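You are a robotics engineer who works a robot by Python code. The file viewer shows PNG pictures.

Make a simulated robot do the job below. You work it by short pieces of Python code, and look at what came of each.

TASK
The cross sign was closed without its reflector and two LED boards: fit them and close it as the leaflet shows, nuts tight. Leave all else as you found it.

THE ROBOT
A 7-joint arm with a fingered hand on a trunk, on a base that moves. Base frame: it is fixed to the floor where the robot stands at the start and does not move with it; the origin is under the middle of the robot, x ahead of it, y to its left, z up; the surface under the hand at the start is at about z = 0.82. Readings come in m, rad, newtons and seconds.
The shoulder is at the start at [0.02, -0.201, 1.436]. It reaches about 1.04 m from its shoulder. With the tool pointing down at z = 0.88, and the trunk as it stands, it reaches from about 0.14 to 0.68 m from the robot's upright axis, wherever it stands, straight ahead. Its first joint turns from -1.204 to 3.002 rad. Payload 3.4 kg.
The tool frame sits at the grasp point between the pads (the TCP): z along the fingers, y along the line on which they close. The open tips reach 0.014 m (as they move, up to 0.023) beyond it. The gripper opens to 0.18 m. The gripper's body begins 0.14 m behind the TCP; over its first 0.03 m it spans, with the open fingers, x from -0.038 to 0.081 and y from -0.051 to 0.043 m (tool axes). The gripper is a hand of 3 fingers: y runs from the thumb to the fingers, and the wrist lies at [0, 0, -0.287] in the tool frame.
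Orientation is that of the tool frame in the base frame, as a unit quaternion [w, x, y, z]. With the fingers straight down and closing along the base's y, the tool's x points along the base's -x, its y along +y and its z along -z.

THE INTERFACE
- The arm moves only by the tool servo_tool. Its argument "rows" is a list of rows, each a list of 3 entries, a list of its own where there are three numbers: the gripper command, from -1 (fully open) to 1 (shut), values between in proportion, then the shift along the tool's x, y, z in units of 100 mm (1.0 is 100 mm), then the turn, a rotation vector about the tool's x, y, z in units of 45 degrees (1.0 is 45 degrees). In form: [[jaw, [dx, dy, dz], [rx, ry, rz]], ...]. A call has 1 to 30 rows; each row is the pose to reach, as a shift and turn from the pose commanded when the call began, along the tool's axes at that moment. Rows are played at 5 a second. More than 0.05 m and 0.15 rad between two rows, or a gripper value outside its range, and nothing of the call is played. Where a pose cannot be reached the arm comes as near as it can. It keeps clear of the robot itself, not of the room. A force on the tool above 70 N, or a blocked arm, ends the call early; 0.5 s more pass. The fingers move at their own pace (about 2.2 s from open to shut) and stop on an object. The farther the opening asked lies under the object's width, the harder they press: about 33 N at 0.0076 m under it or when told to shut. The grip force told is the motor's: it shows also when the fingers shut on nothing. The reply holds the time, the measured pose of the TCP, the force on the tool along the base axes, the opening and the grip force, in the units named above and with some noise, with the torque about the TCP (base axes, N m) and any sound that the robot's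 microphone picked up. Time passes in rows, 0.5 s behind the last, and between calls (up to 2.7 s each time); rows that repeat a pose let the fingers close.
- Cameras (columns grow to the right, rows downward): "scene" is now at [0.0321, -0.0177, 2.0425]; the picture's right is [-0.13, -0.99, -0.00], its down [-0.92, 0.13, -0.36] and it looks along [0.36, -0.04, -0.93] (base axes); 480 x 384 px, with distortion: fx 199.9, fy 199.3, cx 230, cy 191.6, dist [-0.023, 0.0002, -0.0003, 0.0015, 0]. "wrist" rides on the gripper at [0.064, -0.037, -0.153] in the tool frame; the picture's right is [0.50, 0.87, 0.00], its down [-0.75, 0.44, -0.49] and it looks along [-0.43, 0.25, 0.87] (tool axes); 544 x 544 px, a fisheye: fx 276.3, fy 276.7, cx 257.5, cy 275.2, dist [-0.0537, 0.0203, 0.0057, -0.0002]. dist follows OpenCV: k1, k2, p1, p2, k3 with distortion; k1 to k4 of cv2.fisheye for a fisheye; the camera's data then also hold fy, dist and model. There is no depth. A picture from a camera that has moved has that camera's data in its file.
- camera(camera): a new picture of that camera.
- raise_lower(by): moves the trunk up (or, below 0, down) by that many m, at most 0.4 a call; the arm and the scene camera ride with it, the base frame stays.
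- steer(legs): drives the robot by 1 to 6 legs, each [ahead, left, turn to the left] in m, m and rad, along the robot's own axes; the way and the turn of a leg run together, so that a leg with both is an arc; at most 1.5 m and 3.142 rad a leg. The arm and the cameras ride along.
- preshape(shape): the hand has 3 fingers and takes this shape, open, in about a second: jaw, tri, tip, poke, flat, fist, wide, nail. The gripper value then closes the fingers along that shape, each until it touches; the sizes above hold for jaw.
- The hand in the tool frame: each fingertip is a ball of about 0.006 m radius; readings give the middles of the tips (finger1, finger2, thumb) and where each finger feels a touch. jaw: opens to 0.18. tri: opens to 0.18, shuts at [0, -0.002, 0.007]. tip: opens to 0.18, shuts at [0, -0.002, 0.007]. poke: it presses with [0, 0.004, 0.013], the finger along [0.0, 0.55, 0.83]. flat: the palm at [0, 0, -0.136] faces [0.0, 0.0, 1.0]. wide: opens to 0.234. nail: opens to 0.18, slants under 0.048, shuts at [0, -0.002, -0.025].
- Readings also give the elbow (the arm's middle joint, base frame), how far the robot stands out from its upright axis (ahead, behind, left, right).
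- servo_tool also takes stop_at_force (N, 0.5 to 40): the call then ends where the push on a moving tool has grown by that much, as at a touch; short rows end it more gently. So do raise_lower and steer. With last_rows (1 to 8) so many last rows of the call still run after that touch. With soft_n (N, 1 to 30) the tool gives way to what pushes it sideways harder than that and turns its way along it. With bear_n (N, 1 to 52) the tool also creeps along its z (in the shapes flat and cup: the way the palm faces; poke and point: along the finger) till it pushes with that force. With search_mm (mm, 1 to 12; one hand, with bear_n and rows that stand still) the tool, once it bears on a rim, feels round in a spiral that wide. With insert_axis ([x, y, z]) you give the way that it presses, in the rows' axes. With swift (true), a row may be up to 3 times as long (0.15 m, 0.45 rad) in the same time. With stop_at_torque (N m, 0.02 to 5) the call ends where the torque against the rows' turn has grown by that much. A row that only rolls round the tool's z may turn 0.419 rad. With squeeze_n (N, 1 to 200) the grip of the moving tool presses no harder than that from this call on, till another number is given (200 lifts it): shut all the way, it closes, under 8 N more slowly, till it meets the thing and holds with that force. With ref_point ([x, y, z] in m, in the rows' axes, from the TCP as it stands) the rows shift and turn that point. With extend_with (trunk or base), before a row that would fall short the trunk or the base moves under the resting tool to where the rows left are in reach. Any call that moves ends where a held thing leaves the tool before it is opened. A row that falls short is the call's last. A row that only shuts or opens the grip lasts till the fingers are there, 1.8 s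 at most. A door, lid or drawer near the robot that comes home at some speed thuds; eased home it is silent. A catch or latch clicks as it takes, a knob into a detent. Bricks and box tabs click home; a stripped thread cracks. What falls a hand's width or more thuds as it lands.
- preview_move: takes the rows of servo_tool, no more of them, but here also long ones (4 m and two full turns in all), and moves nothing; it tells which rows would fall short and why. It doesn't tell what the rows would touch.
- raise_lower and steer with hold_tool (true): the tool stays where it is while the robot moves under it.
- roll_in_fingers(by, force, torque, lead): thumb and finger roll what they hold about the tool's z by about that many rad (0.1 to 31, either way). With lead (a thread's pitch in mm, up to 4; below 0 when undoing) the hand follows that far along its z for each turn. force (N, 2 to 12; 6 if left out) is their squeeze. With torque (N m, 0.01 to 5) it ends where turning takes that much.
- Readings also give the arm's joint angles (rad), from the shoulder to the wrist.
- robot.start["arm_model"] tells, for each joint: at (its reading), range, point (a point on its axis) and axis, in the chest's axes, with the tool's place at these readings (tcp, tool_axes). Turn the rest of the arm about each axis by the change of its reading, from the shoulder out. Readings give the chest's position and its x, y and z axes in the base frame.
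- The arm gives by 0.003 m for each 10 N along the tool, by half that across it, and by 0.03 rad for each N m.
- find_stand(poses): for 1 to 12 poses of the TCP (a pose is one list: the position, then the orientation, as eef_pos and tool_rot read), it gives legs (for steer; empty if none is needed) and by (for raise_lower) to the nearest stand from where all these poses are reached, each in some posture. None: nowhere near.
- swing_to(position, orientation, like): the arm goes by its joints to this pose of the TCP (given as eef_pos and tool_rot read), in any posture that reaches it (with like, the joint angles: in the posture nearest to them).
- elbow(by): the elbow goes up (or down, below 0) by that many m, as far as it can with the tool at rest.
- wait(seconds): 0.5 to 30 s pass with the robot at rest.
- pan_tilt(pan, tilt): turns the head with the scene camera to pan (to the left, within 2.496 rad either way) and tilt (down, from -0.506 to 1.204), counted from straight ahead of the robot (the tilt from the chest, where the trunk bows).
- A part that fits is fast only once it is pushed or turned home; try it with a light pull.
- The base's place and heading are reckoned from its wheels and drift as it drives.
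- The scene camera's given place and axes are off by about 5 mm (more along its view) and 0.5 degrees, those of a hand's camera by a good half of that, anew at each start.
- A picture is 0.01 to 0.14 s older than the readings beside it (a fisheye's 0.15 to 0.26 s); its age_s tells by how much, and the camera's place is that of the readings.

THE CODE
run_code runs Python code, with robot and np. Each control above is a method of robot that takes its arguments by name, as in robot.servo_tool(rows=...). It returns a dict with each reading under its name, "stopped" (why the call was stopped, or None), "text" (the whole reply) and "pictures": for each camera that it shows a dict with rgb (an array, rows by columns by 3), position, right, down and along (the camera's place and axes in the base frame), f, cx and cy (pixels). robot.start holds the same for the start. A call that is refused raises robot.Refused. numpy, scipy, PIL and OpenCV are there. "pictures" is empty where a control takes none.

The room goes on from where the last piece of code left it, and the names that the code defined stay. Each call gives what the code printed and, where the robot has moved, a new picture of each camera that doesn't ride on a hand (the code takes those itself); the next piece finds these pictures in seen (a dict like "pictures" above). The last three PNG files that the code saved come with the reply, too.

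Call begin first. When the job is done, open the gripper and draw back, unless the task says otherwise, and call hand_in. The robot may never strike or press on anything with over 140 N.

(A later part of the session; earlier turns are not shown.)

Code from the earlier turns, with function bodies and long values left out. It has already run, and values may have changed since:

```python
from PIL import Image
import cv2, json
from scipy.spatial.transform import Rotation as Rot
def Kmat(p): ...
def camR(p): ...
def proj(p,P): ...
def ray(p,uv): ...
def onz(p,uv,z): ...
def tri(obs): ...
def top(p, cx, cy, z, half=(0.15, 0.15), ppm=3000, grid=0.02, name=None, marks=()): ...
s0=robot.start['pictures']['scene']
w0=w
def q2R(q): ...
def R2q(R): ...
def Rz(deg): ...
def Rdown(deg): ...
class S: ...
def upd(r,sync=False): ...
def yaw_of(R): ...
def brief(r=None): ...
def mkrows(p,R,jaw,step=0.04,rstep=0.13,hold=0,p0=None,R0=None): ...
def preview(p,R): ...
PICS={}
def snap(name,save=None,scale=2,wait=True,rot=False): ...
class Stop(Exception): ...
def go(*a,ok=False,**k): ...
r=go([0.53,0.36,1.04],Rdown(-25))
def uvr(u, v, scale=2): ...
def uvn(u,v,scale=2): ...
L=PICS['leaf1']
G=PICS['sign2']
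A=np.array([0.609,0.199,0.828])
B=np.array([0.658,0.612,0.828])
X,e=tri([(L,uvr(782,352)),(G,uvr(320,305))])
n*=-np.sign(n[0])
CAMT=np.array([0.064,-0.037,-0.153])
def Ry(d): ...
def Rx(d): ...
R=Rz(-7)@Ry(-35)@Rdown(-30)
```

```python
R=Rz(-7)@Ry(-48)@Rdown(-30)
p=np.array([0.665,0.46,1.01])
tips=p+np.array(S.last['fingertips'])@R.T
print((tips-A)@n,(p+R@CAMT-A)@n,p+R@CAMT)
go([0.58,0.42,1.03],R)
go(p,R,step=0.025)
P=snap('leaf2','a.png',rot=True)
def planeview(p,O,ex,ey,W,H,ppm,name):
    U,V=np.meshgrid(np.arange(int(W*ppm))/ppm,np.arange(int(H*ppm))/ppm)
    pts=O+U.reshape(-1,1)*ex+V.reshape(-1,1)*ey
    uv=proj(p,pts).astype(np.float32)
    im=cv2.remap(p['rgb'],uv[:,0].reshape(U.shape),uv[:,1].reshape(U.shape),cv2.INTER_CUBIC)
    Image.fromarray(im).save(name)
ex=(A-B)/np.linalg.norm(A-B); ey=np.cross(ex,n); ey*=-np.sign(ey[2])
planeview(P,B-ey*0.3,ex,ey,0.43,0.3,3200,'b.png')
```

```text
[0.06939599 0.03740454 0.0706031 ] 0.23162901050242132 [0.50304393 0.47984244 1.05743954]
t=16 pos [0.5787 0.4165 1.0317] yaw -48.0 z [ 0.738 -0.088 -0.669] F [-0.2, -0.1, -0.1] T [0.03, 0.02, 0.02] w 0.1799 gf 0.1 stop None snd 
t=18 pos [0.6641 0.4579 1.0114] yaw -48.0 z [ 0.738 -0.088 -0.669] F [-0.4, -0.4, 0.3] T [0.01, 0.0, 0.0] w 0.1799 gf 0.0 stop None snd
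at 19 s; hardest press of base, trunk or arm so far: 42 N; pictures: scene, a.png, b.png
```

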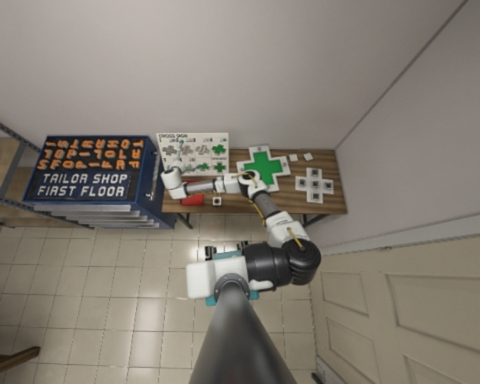

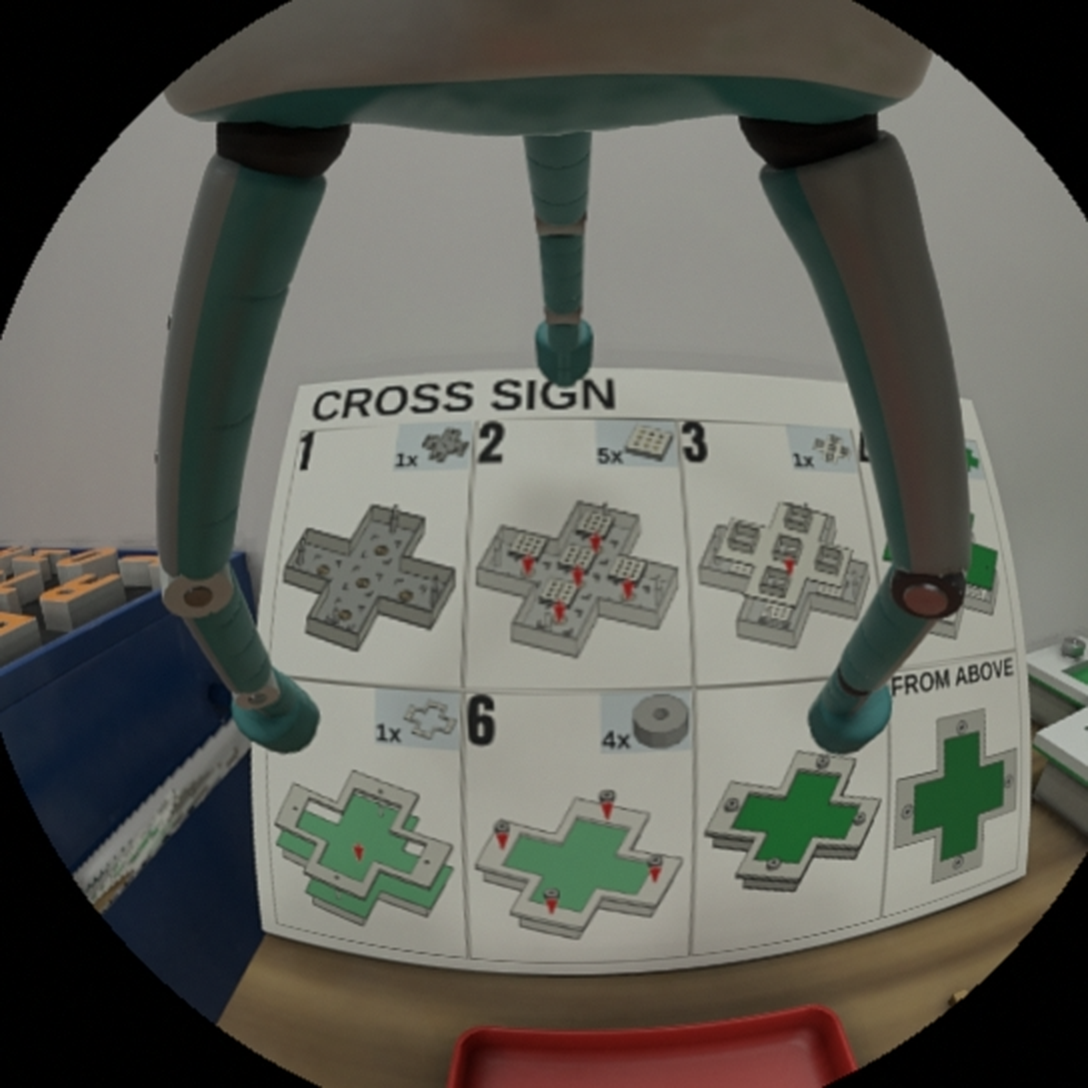

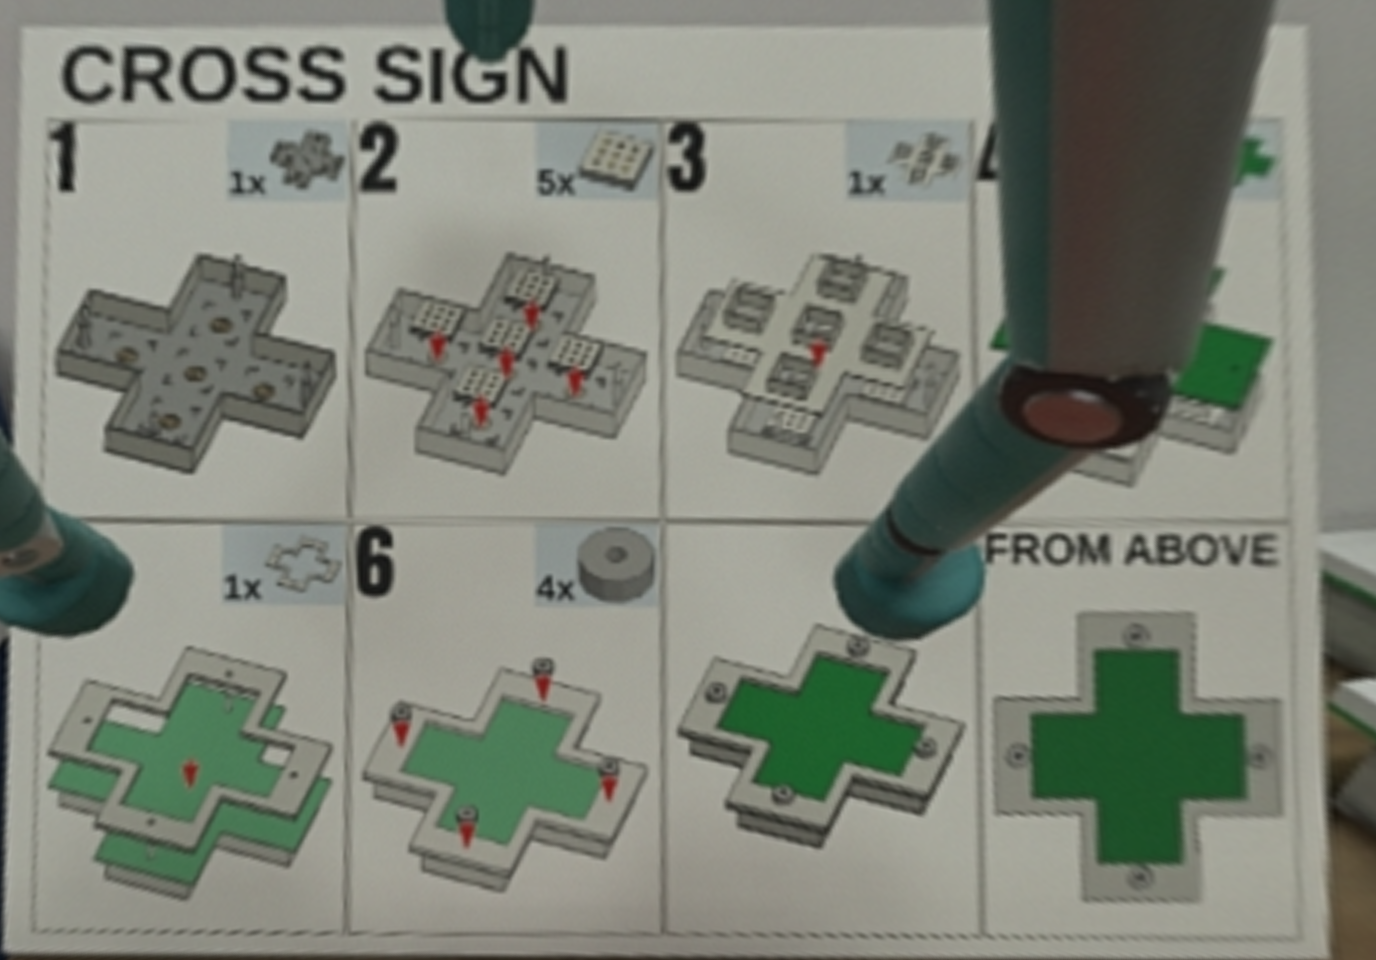

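```python
planeview(P,B-ey*0.235+ex*0.01,ex,ey,0.3,0.1,5000,'a.png')
go([0.58,0.40,1.04],R)
go([0.53,0.2,1.06],Rdown(-25))
go([0.55,0.06,1.0],Rdown(-30))
snap('sign3','b.png',rot=True)
go([0.55,-0.12,1.0],Rdown(-30))
snap('sign4','c.png',rot=True)
print(S.last['text'])
```

```text
t=20 pos [0.579  0.397  1.0421] yaw -47.9 z [ 0.738 -0.085 -0.669] F [0.3, 0.7, 1.0] T [0.01, 0.0, -0.01] w 0.1799 gf 0.0 stop None snd 
t=22 pos [0.5254 0.1961 1.0583] yaw -25.0 z [ 0.    0.01 -1.  ] F [0.1, -0.2, -0.1] T [0.02, 0.01, 0.0] w 0.1799 gf 0.0 stop None snd 
t=24 pos [0.5486 0.0554 0.9987] yaw -30.1 z [ 0.004  0.007 -1.   ] F [0.9, 0.9, 0.2] T [-0.01, 0.0, -0.01] w 0.1799 gf 0.2 stop None snd 
t=26 pos [ 0.548  -0.1247  0.9993] yaw -30.0 z [ 0.003  0.01  -1.   ] F [-0.4, 0.0, -0.1] T [0.01, -0.01, -0.01] w 0.1799 gf 0.1 stop None snd 
clock: 26.6
eef_pos: [0.5478, -0.1249, 0.9994]
tool_rot: [0.0, 0.261, 0.965, 0.003]
force: [-0.5, -0.2, 0.2]
mean force: [-0.24, 0.19, 0.02]
ft_torque: [-0.02, -0.01, 0.0]
width: 0.1799
gripper_force: 0.2
shape: jaw
fingertips: [[0.0834, 0.0481, 0.0073], [-0.0829, 0.0479, 0.0066], [0.0009, -0.0959, 0.0068]]
joint angles: [1.04, 1.084, -1.258, 1.758, 1.3, -1.452, -0.394]
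elbow: [0.2057, -0.2573, 1.3409]
trunk travel left (down, up): [-0.542, 0.0]
robot x, y, heading: [-0.0021, 0.2717, 0.0]
stands out: [0.65, 0.272, 0.261, 0.613]
chest position: [0.0054, 0.262, 1.4344]
chest axes: [[1.0, 0.0002, -0.0018], [-0.0002, 1.0, 0.0055], [0.0018, -0.0055, 1.0]]
head pan, tilt: [-0.134, 1.201]
hardest press of base, trunk or arm so far: 42 N
stops so far: 3
at 27 s; hardest press of base, trunk or arm so far: 42 N; pictures: scene, a.png, b.png, c.png
```

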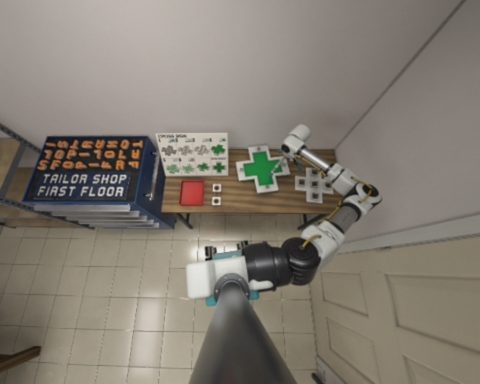

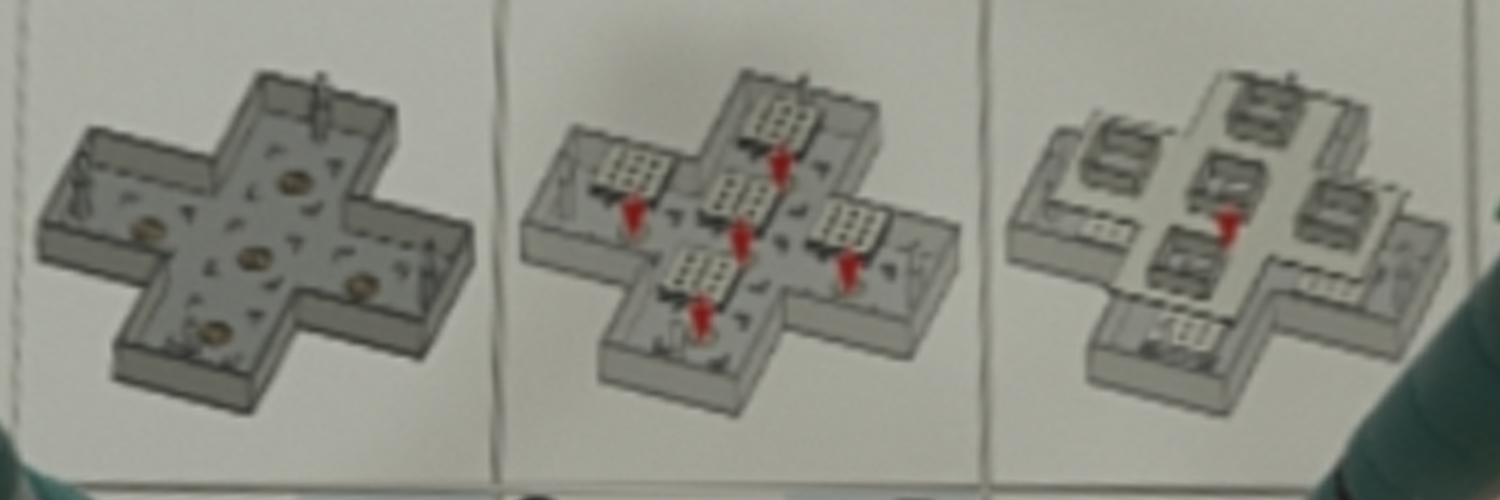

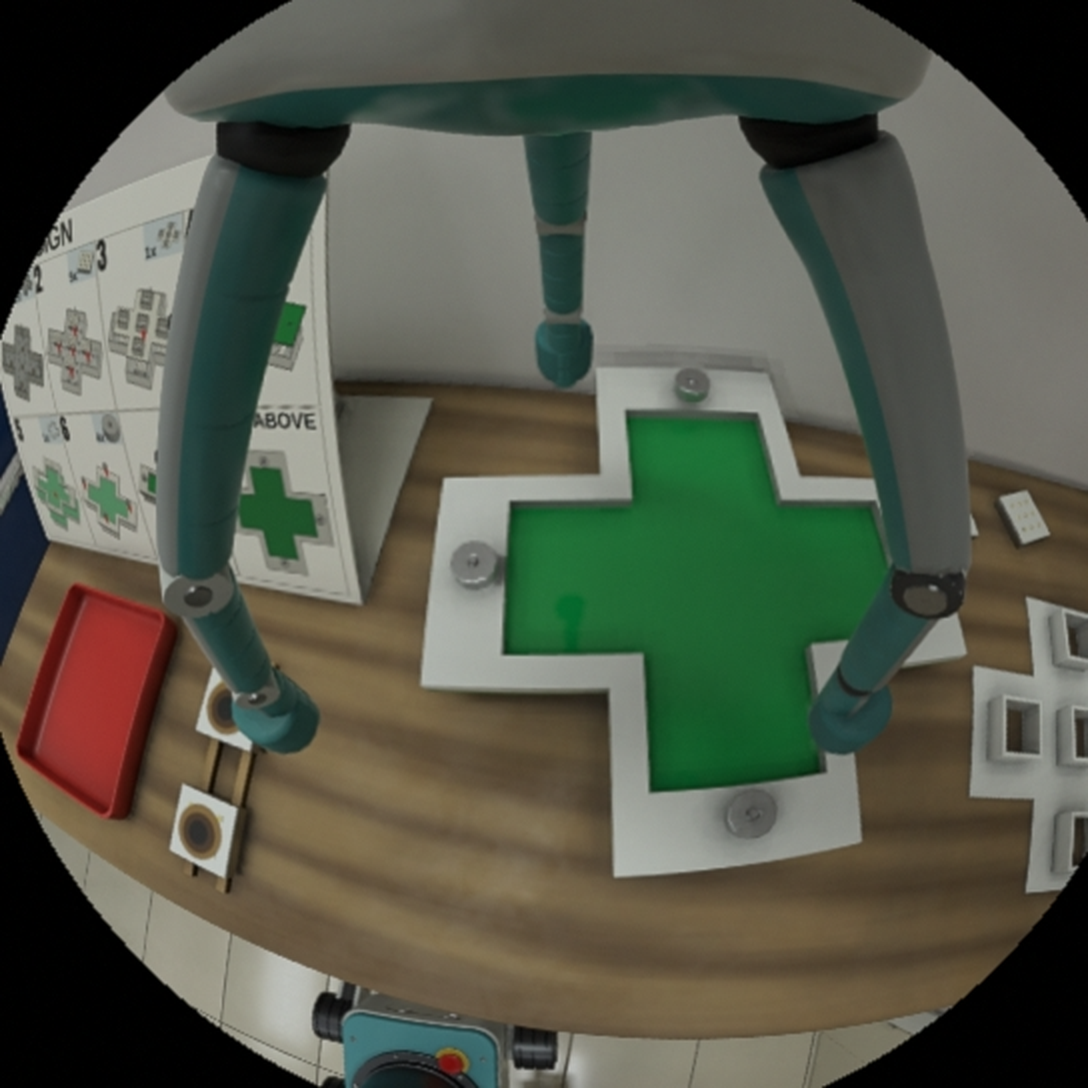

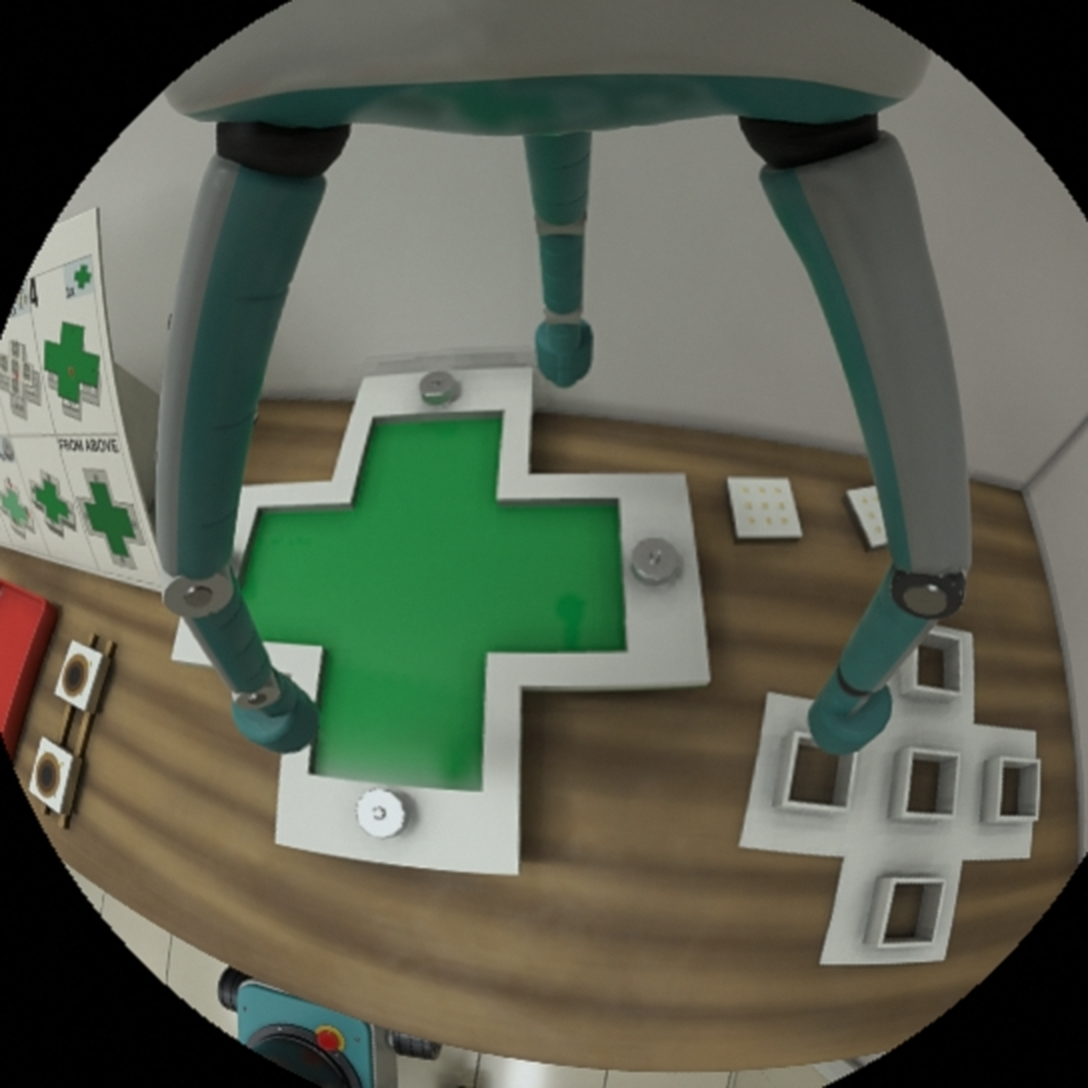

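```python
G2,G3,G4=PICS['sign2'],PICS['sign3'],PICS['sign4']
feat={
'nutL':[(G2,(394,553)),(G3,(473,562))],
'nutF':[(G2,(668,489)),(G3,(691,383)),(G4,(438,386))],
'nutR':[(G2,(774,755)),(G4,(656,558))],
'nutN':[(G2,(447,849)),(G3,(752,814)),(G4,(379,813))],
'cN_L':[(G2,(345,819)),(G3,(614,877)),(G4,(276,843))],
'cN_R':[(G2,(529,939)),(G3,(861,841)),(G4,(518,874))],
'cF_L':[(G2,(604,439)),(G3,(597,367)),(G4,(362,377))],
'cF_R':[(G2,(757,507)),(G3,(768,372)),(G4,(532,367))],
'cL_N':[(G2,(319,617)),(G3,(421,684)),(G4,(173,657))],
'cL_F':[(G2,(427,479)),(G3,(443,478))],
'cR_N':[(G2,(759,870)),(G3,(966,654)),(G4,(710,681))],
'iNL':[(G2,(402,782)),(G3,(650,792)),(G4,(309,773))],
'iNR':[(G2,(538,868)),(G3,(826,771)),(G4,(482,790))],
'reflLN':[(G2,(702,991)),(G3,(970,795)),(G4,(739,846))],
'reflLF':[(G2,(797,886)),(G3,(975,667)),(G4,(768,693))],
}
F={}
for k,v in feat.items():
    X,e=tri([(p,uvr(*uv)) for p,uv in v]);F[k]=X;print(k,np.round(X,4),e)
top(G3,0.61,-0.02,F['cN_L'][2],half=(0.2,0.2),ppm=2700,name='a.png')
top(G4,0.61,-0.02,F['cN_L'][2],half=(0.2,0.2),ppm=2700,name='b.png')
```

```text
nutL [0.6036 0.1077 0.9011] [array([-0. , -1.8]), array([1., 2.])]
nutF [ 0.7496 -0.0257  0.8841] [array([-3. , -2.9]), array([1.5, 0.7]), array([2.5, 0.7])]
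nutR [ 0.6206 -0.1708  0.864 ] [array([-2.3,  0.1]), array([ 2.3, -1.3])]
nutN [ 0.4705 -0.0278  0.8904] [array([-3.3, -2.3]), array([ 1.4, -0.6]), array([3.3, 1. ])]
cN_L [0.4434 0.0376 0.8758] [array([-2.5, -2.5]), array([ 1.7, -0.1]), array([2.4, 1.3])]
cN_R [ 0.445  -0.0948  0.8761] [array([-2.8, -2.1]), array([ 1. , -0.6]), array([3.2, 1.1])]
cF_L [0.7705 0.0392 0.8788] [array([-1.9, -2.3]), array([1.3, 1. ]), array([1.4, 0.4])]
cF_R [ 0.7733 -0.0907  0.8779] [array([-3.2, -3.8]), array([1.8, 0.9]), array([2.9, 1.1])]
cL_N [0.5425 0.1368 0.8757] [array([-2.4, -2.2]), array([1.7, 0.4]), array([1.9, 0.6])]
cL_F [0.6692 0.1353 0.8846] [array([-0.2, -1.6]), array([0.9, 1.7])]
cR_N [ 0.5447 -0.1944  0.8732] [array([-1.9, -2. ]), array([0.8, 0.1]), array([2.3, 0.7])]
iNL [0.4868 0.0197 0.8765] [array([-3. , -2.8]), array([ 1.8, -0.1]), array([2.9, 1.3])]
iNR [ 0.4877 -0.0762  0.8759] [array([-3.2, -2.1]), array([ 1.1, -0.6]), array([3.3, 0.9])]
reflLN [ 0.4512 -0.2197  0.825 ] [array([-1.3, -1. ]), array([ 0.3, -0.4]), array([1.6, 0.6])]
reflLF [ 0.5466 -0.2448  0.8247] [array([-1.3, -2.2]), array([0.9, 0.6]), array([1.8, 0.5])]
at 27 s; hardest press of base, trunk or arm so far: 42 N; pictures: a.png, b.png
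```

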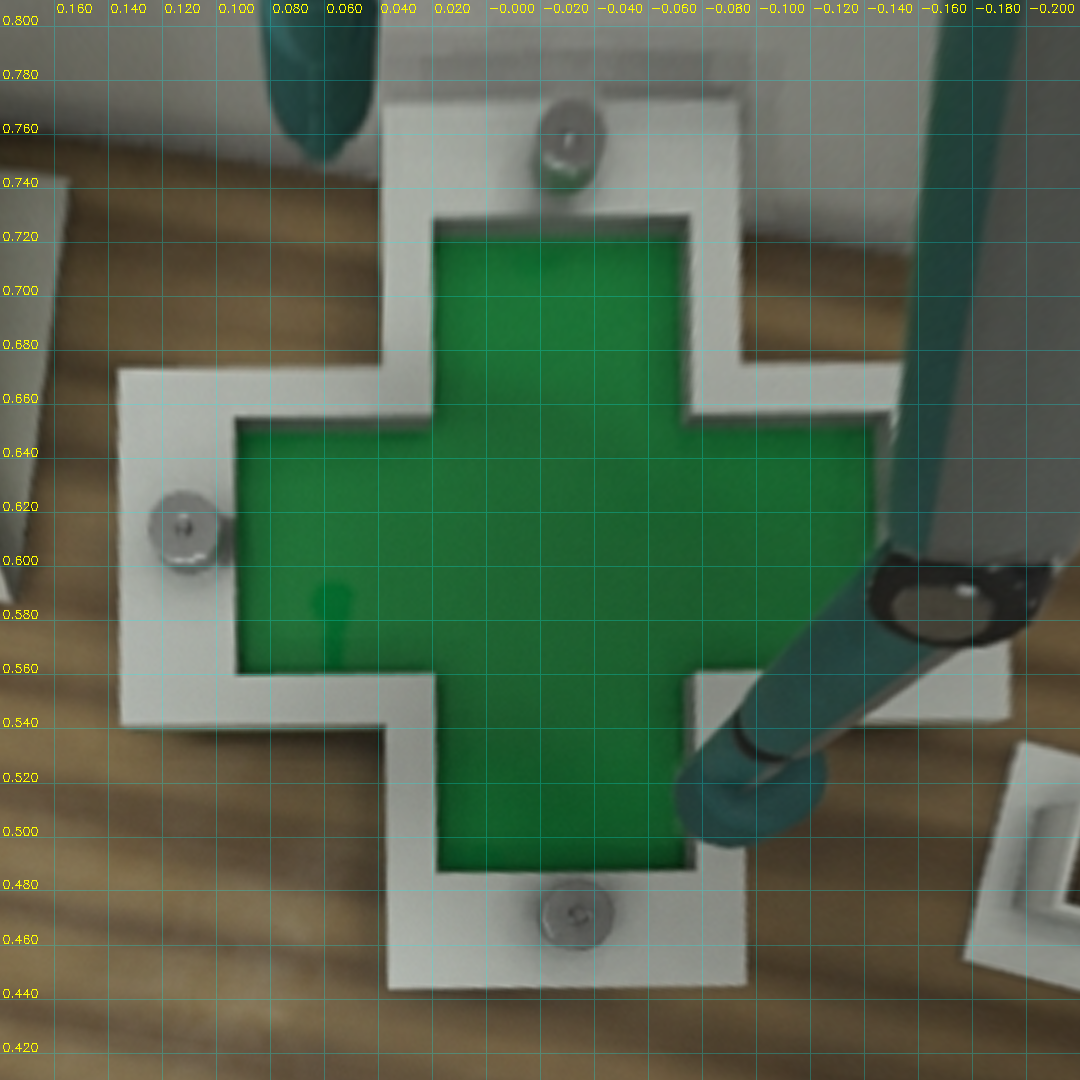

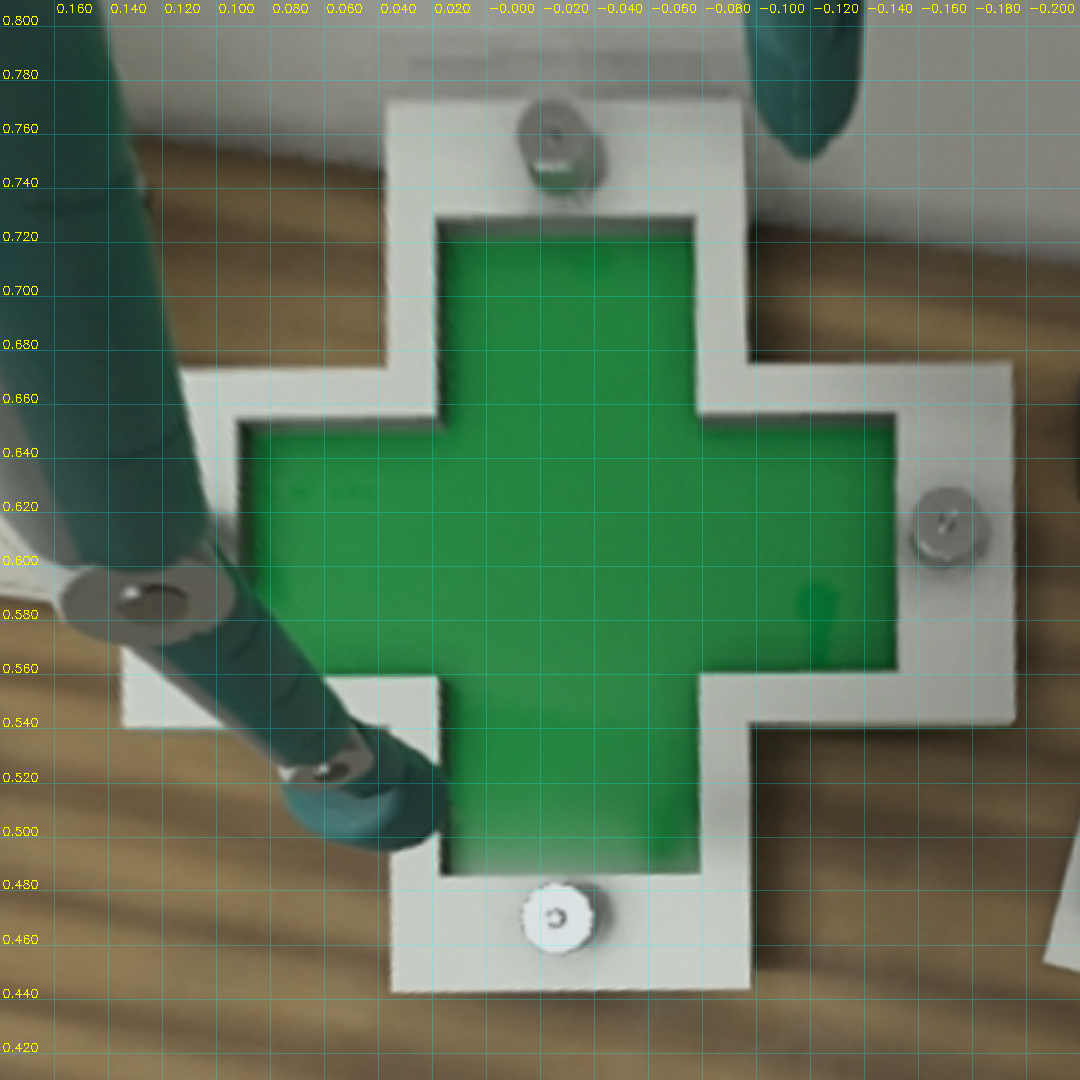

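```python
S1=PICS['sign1']
obs=[(w0,uvn(20,457)),(w0,uvn(150,385)),(S1,uvn(20,436)),(S1,uvn(130,379)),(G4,uvr(1080,432)),(G4,uvr(1045,468))]
A_=[];b_=[]
for p,uv in obs:
    r=ray(p,uv)[0]; nn=np.array([-r[1],r[0]]);nn/=np.linalg.norm(nn);A_.append(nn);b_.append(nn@p['position'][:2])
c=np.linalg.lstsq(np.array(A_),np.array(b_),rcond=None)[0];print('wall corner',c,np.array(A_)@c-b_)
print('table corner',tri([(S1,uvn(165,367)),(G4,uvr(1023,490))]))
print(onz(G4,[uvr(1023,490),uvr(800,448),uvr(560,413),uvr(300,400)],0.82))
print(onz(G3,[uvr(400,382),uvr(590,395),uvr(850,435)],0.82))
a=top(G4,0.55,-0.25,0.822,half=(0.3,0.35),ppm=1500,grid=0.05,name='a.png')
b=top(G3,0.55,0.15,0.822,half=(0.3,0.35),ppm=1500,grid=0.05,name='b.png')
c_=top(L,0.55,0.35,0.822,half=(0.3,0.35),ppm=1500,grid=0.05,name='c.png')
```

```text
wall corner [ 0.71588428 -0.58350024] [-0.00099658  0.00078718 -0.00074689  0.00105451  0.00073064 -0.00083072]
table corner (array([ 0.71108205, -0.5737351 ,  0.82199236]), [array([-0.1,  0.8]), array([-0.2, -0.6])])
[[ 0.71403665 -0.57656373  0.82      ]
 [ 0.74568601 -0.3127438   0.82      ]
 [ 0.77715836 -0.11411844  0.82      ]
 [ 0.81005233  0.13114778  0.82      ]]
[[ 0.82117327  0.20896593  0.82      ]
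 [ 0.79688186  0.04056249  0.82      ]
 [ 0.76285948 -0.18794724  0.82      ]]
at 27 s; hardest press of base, trunk or arm so far: 42 N; pictures: a.png, b.png, c.png
```

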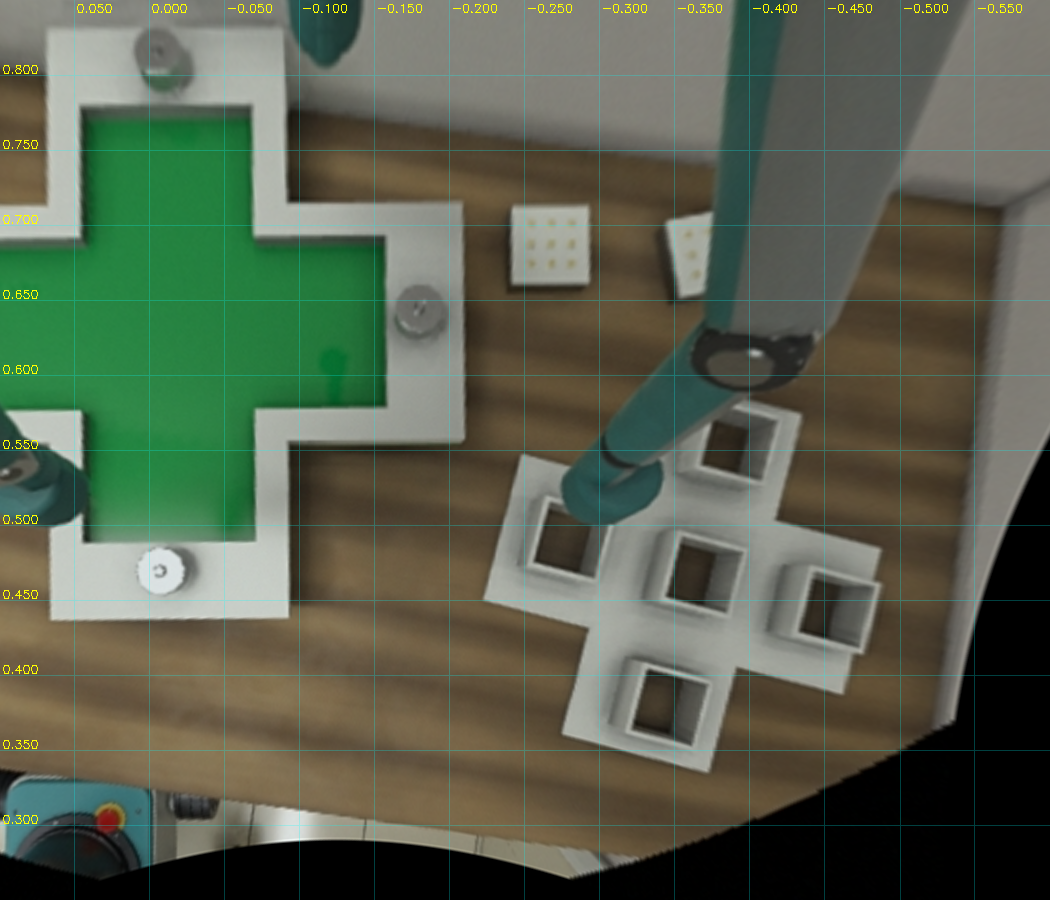

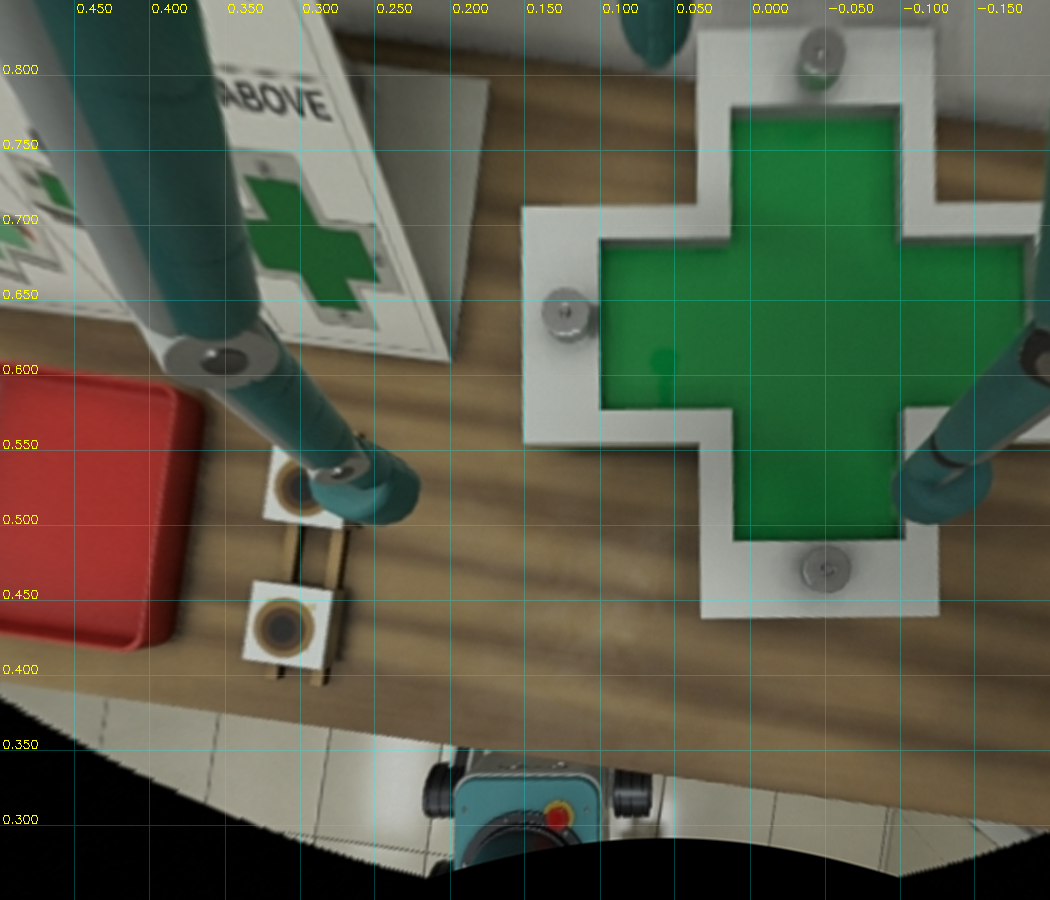

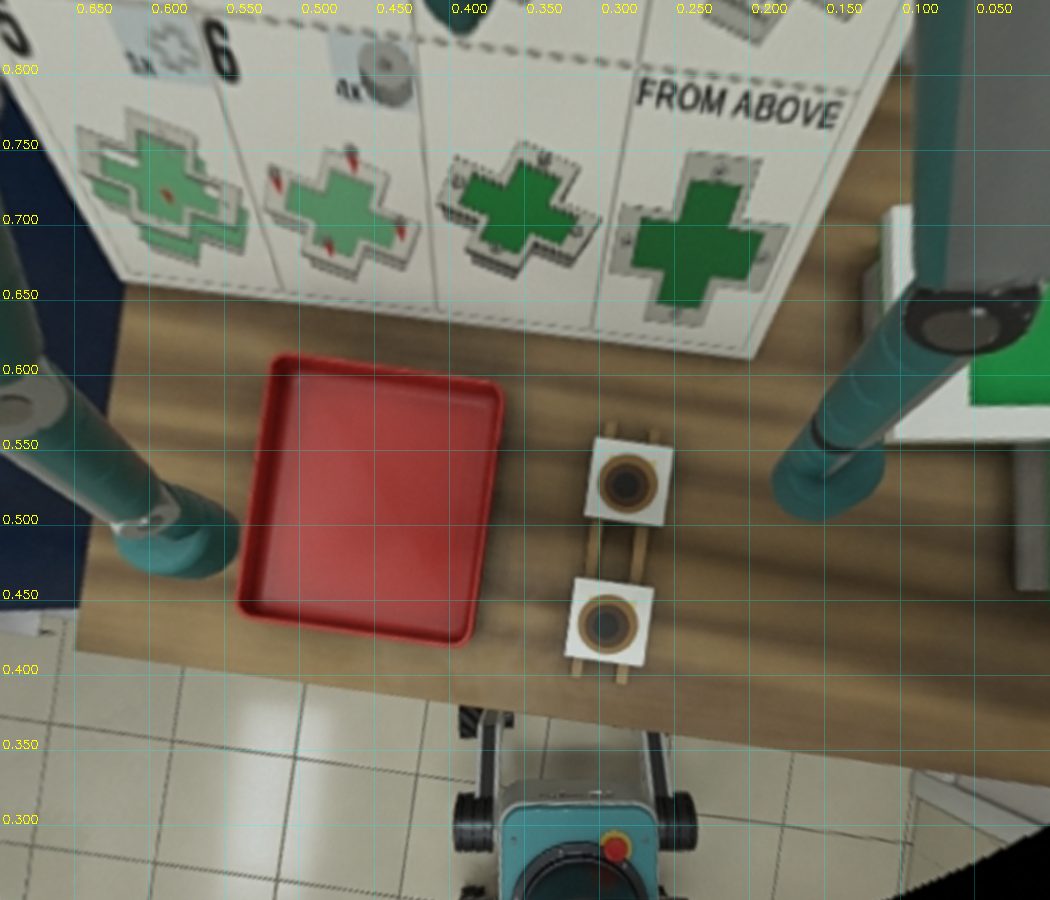

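```python
def crosspoly(c,ang,L,W):
    a,b=L/2,W/2
    P=np.array([(a,b),(b,b),(b,a),(-b,a),(-b,b),(-a,b),(-a,-b),(-b,-b),(-b,-a),(b,-a),(b,-b),(a,-b)])
    return P@Rz(ang)[:2,:2].T+np.asarray(c)[:2]
def densify(P,d=0.005):
    out=[]
    for i in range(len(P)):
        a,b=P[i],P[(i+1)%len(P)];n=max(1,int(np.linalg.norm(b-a)/d));out+= [a+(b-a)*t/n for t in range(n)]
    return np.array(out)
def sdcross(pts,c,ang,L,W):
    q=np.abs((pts-np.asarray(c)[:2])@Rz(ang)[:2,:2])
    def box(h):
        d=q-h; return np.linalg.norm(np.maximum(d,0),axis=1)+np.minimum(d.max(1),0)
    return np.minimum(box(np.array([L/2,W/2])),box(np.array([W/2,L/2])))
obst=np.vstack([densify(crosspoly((0.608,-0.029),0.4,0.305,0.105)),
 densify(np.array([(0.565,0.25),(0.565,0.305),(0.40,0.322),(0.393,0.268)])),
 densify(np.array([(0.61,0.198),(0.66,0.62),(0.85,0.6),(0.8,0.172)])),
 densify(crosspoly((0.468,-0.353),-14,0.245,0.1)),
 densify(np.array([(0.595,0.365),(0.615,0.515),(0.44,0.54),(0.42,0.385)]))])
res=[]
for x in np.arange(0.33,0.52,0.005):
  for y in np.arange(-0.25,0.25,0.005):
    edge=x-(0.325+0.135*y)
    if edge<0.02: continue
    for a in range(0,90,3):
        res.append((sdcross(obst,(x,y),a,0.33,0.132).min(),edge,x,y,a))
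res=np.array(res)
for e in (0.02,0.03,0.04,0.05,0.06,0.07,0.08,0.09):
    m=res[res[:,1]>=e]; print(e,np.round(m[m[:,0].argmax()],3))
```

```text
0.02 [0.006 0.023 0.36  0.09  3.   ]
0.03 [0.006 0.033 0.37  0.09  3.   ]
0.04 [0.003 0.042 0.38  0.095 0.   ]
0.05 [-0.001  0.053  0.39   0.09   0.   ]
0.06 [-0.011  0.064  0.4    0.08   0.   ]
0.07 [-1.40e-02  7.20e-02  3.80e-01 -1.25e-01  8.10e+01]
0.08 [-1.70e-02  8.20e-02  3.90e-01 -1.25e-01  8.40e+01]
0.09 [-2.10e-02  9.20e-02  4.00e-01 -1.25e-01  8.70e+01]
at 27 s; hardest press of base, trunk or arm so far: 42 N; pictures: none, as the robot has not moved
```

```python
print('leg feet',onz(s0,[(166,232),(272,232)],0.0))
sc=seen['scene']
Image.fromarray(sc['rgb']).crop((130,180,370,320)).resize((1200,700),Image.LANCZOS).save('a.png')
poses=[[0.748,-0.029,0.885]+R2q(Rdown(-30)),[0.68,-0.37,0.83]+R2q(Rdown(-30)),[0.468,-0.353,0.83]+R2q(Rdown(-30)),[0.47,0.46,0.85]+R2q(Rdown(0)),[0.468,-0.029,0.885]+R2q(Rdown(-30))]
print(robot.find_stand(poses=poses)['text'])
print(robot.find_stand(poses=poses[:3]+poses[4:])['text'])
```

```text
leg feet [[ 0.46138783  0.59321631  0.        ]
 [ 0.31663886 -0.47750625  0.        ]]
legs: [[0.225, -0.075, 0.0]]
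by: -0.1
legs: [[0.225, -0.075, 0.0]]
by: -0.1
at 27 s; hardest press of base, trunk or arm so far: 42 N; pictures: scene, a.png
```

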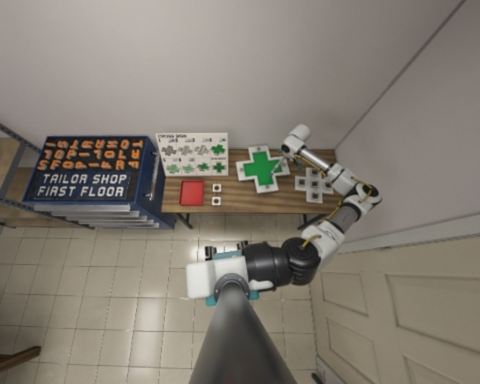

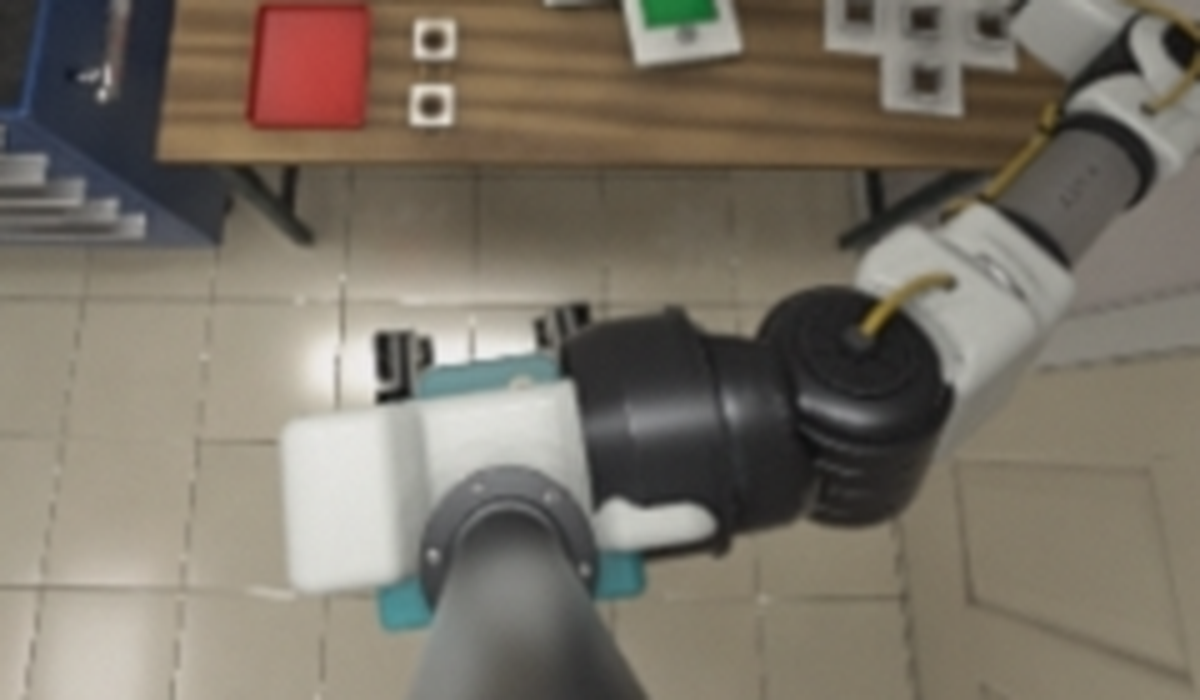

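```python
go([0.55,0.0,1.0],Rdown(-30))
r=upd(robot.steer(legs=[[0.14,-0.06,0]],hold_tool=True),True); brief(r)
assert not r['stopped']
r=upd(robot.raise_lower(by=-0.08,hold_tool=True),True); print(r['text'])
for p in poses: preview(p[:3],q2R(p[3:]))
```

```text
t=28 pos [ 0.55   -0.0033  0.9995] yaw -30.1 z [ 0.003  0.005 -1.   ] F [0.7, 0.0, -1.0] T [-0.06, 0.0, -0.02] w 0.1799 gf 0.0 stop None snd 
t=32 pos [ 0.5479 -0.0043  0.9998] yaw -29.9 z [ 0.003  0.005 -1.   ] F [-1.1, 0.2, -1.1] T [0.03, 0.0, 0.0] w 0.1799 gf 0.0 stop None snd 
clock: 33.6
eef_pos: [0.5471, -0.0052, 1.0015]
tool_rot: [0.001, 0.258, 0.966, 0.003]
force: [-0.1, -0.8, -0.7]
ft_torque: [0.01, 0.0, -0.01]
width: 0.1799
gripper_force: 0.0
shape: jaw
fingertips: [[0.0834, 0.0481, 0.0073], [-0.0829, 0.0479, 0.0066], [0.0009, -0.0959, 0.0068]]
joint angles: [1.056, 1.066, -1.218, 2.414, 1.323, -1.676, 0.244]
elbow: [0.3521, -0.313, 1.2597]
trunk travel left (down, up): [-0.462, 0.08]
robot x, y, heading: [0.1402, 0.2112, 0.006]
stands out: [0.51, 0.289, 0.269, 0.604]
chest position: [0.144, 0.2022, 1.3554]
chest axes: [[1.0, 0.0017, -0.0058], [-0.0017, 1.0, 0.0049], [0.0058, -0.0049, 1.0]]
head pan, tilt: [-0.134, 1.201]
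hardest press of base, trunk or arm so far: 42 N
stops so far: 3
every row is in reach
fingertips at the last pose, as now bent (base frame): [[0.701, 0.055, 0.876], [0.844, -0.028, 0.876], [0.7, -0.111, 0.876]]
every row is in reach
fingertips at the last pose, as now bent (base frame): [[0.632, -0.286, 0.821], [0.776, -0.369, 0.822], [0.632, -0.452, 0.821]]
every row is in reach
fingertips at the last pose, as now bent (base frame): [[0.42, -0.269, 0.821], [0.564, -0.352, 0.821], [0.42, -0.435, 0.821]]
every row is in reach
fingertips at the last pose, as now bent (base frame): [[0.388, 0.509, 0.841], [0.554, 0.509, 0.841], [0.471, 0.365, 0.841]]
every row is in reach
fingertips at the last pose, as now bent (base frame): [[0.421, 0.055, 0.876], [0.564, -0.028, 0.876], [0.42, -0.111, 0.876]]
at 34 s; hardest press of base, trunk or arm so far: 42 N; pictures: scene
```

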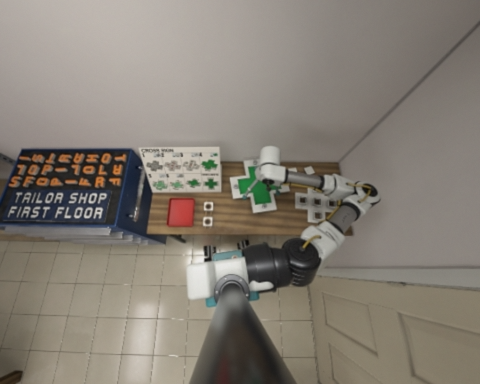

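```python
r=upd(robot.raise_lower(by=0.05,hold_tool=True),True)
go([0.6,-0.03,1.0],Rdown(-30))
def setjaw(j,n=1,**kw):
    S.jaw=j
    r=robot.servo_tool(rows=[[j,[0,0,0],[0,0,0]]]*n,**kw); upd(r, bool(r['stopped']) or 'bear_n' in kw); return r
tiles=[]
for shape,js in (('tip',(-1,-0.5,0,0.4,0.7)),('nail',(0,0.4,0.6,0.75)),('wide',(-1,-0.5,0.0))):
    r=upd(robot.preshape(shape=shape)); 
    for j in js:
        r=setjaw(j,2); p=snap('h_%s_%g'%(shape,j))
        print(shape,j,S.last['width'],S.last['fingertips'])
        tiles.append(cv2.resize(p['rgb'][::-1,::-1],(400,400),interpolation=cv2.INTER_AREA))
Image.fromarray(np.vstack([np.hstack(tiles[i:i+4]) for i in (0,4,8)])).save('a.png')
```

```text
t=36 pos [ 0.6012 -0.0309  1.0028] yaw -29.9 z [-0.002  0.001 -1.   ] F [-0.7, -0.3, 0.1] T [-0.01, 0.02, 0.01] w 0.1799 gf 0.0 stop None snd 
tip -1 0.1799 [[0.0834, 0.0481, 0.0073], [-0.0829, 0.0479, 0.0066], [0.0009, -0.0959, 0.0068]]
tip -0.5 0.136 [[0.0646, 0.0364, 0.0084], [-0.0638, 0.0372, 0.0072], [-0.0008, -0.0735, 0.0073]]
tip 0 0.09 [[0.0443, 0.0244, 0.0062], [-0.0443, 0.0249, 0.007], [0.0003, -0.05, 0.0076]]
tip 0.4 0.053 [[0.029, 0.0175, 0.0065], [-0.0282, 0.0169, 0.0074], [0.0005, -0.0336, 0.0063]]
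tip 0.7 0.0266 [[0.0176, 0.0108, 0.0074], [-0.0162, 0.0098, 0.0065], [0.0006, -0.02, 0.0077]]
nail 0 0.0896 [[0.0437, 0.0262, 0.0071], [-0.0443, 0.0262, 0.0065], [0.0001, -0.051, 0.0064]]
nail 0.4 0.0538 [[0.029, 0.0183, -0.0173], [-0.0283, 0.0159, -0.0166], [0.0002, -0.0341, -0.0169]]
nail 0.6 0.0356 [[0.0206, 0.012, -0.0247], [-0.0206, 0.0118, -0.0255], [-0.0002, -0.0245, -0.0254]]
nail 0.75 0.0226 [[0.0154, 0.0087, -0.0247], [-0.0156, 0.0079, -0.0249], [0.0002, -0.0177, -0.0238]]
wide -1 0.2329 [[0.1065, 0.0617, -0.0097], [-0.1077, 0.063, -0.0106], [0.0007, -0.1234, -0.0089]]
wide -0.5 0.1763 [[0.0813, 0.0471, 0.007], [-0.0818, 0.0466, 0.0063], [-0.0005, -0.0942, 0.0077]]
wide 0.0 0.1184 [[0.0561, 0.0321, 0.0084], [-0.0552, 0.032, 0.0078], [-0.0004, -0.0636, 0.0089]]
at 61 s; hardest press of base, trunk or arm so far: 42 N; pictures: scene, a.png
```

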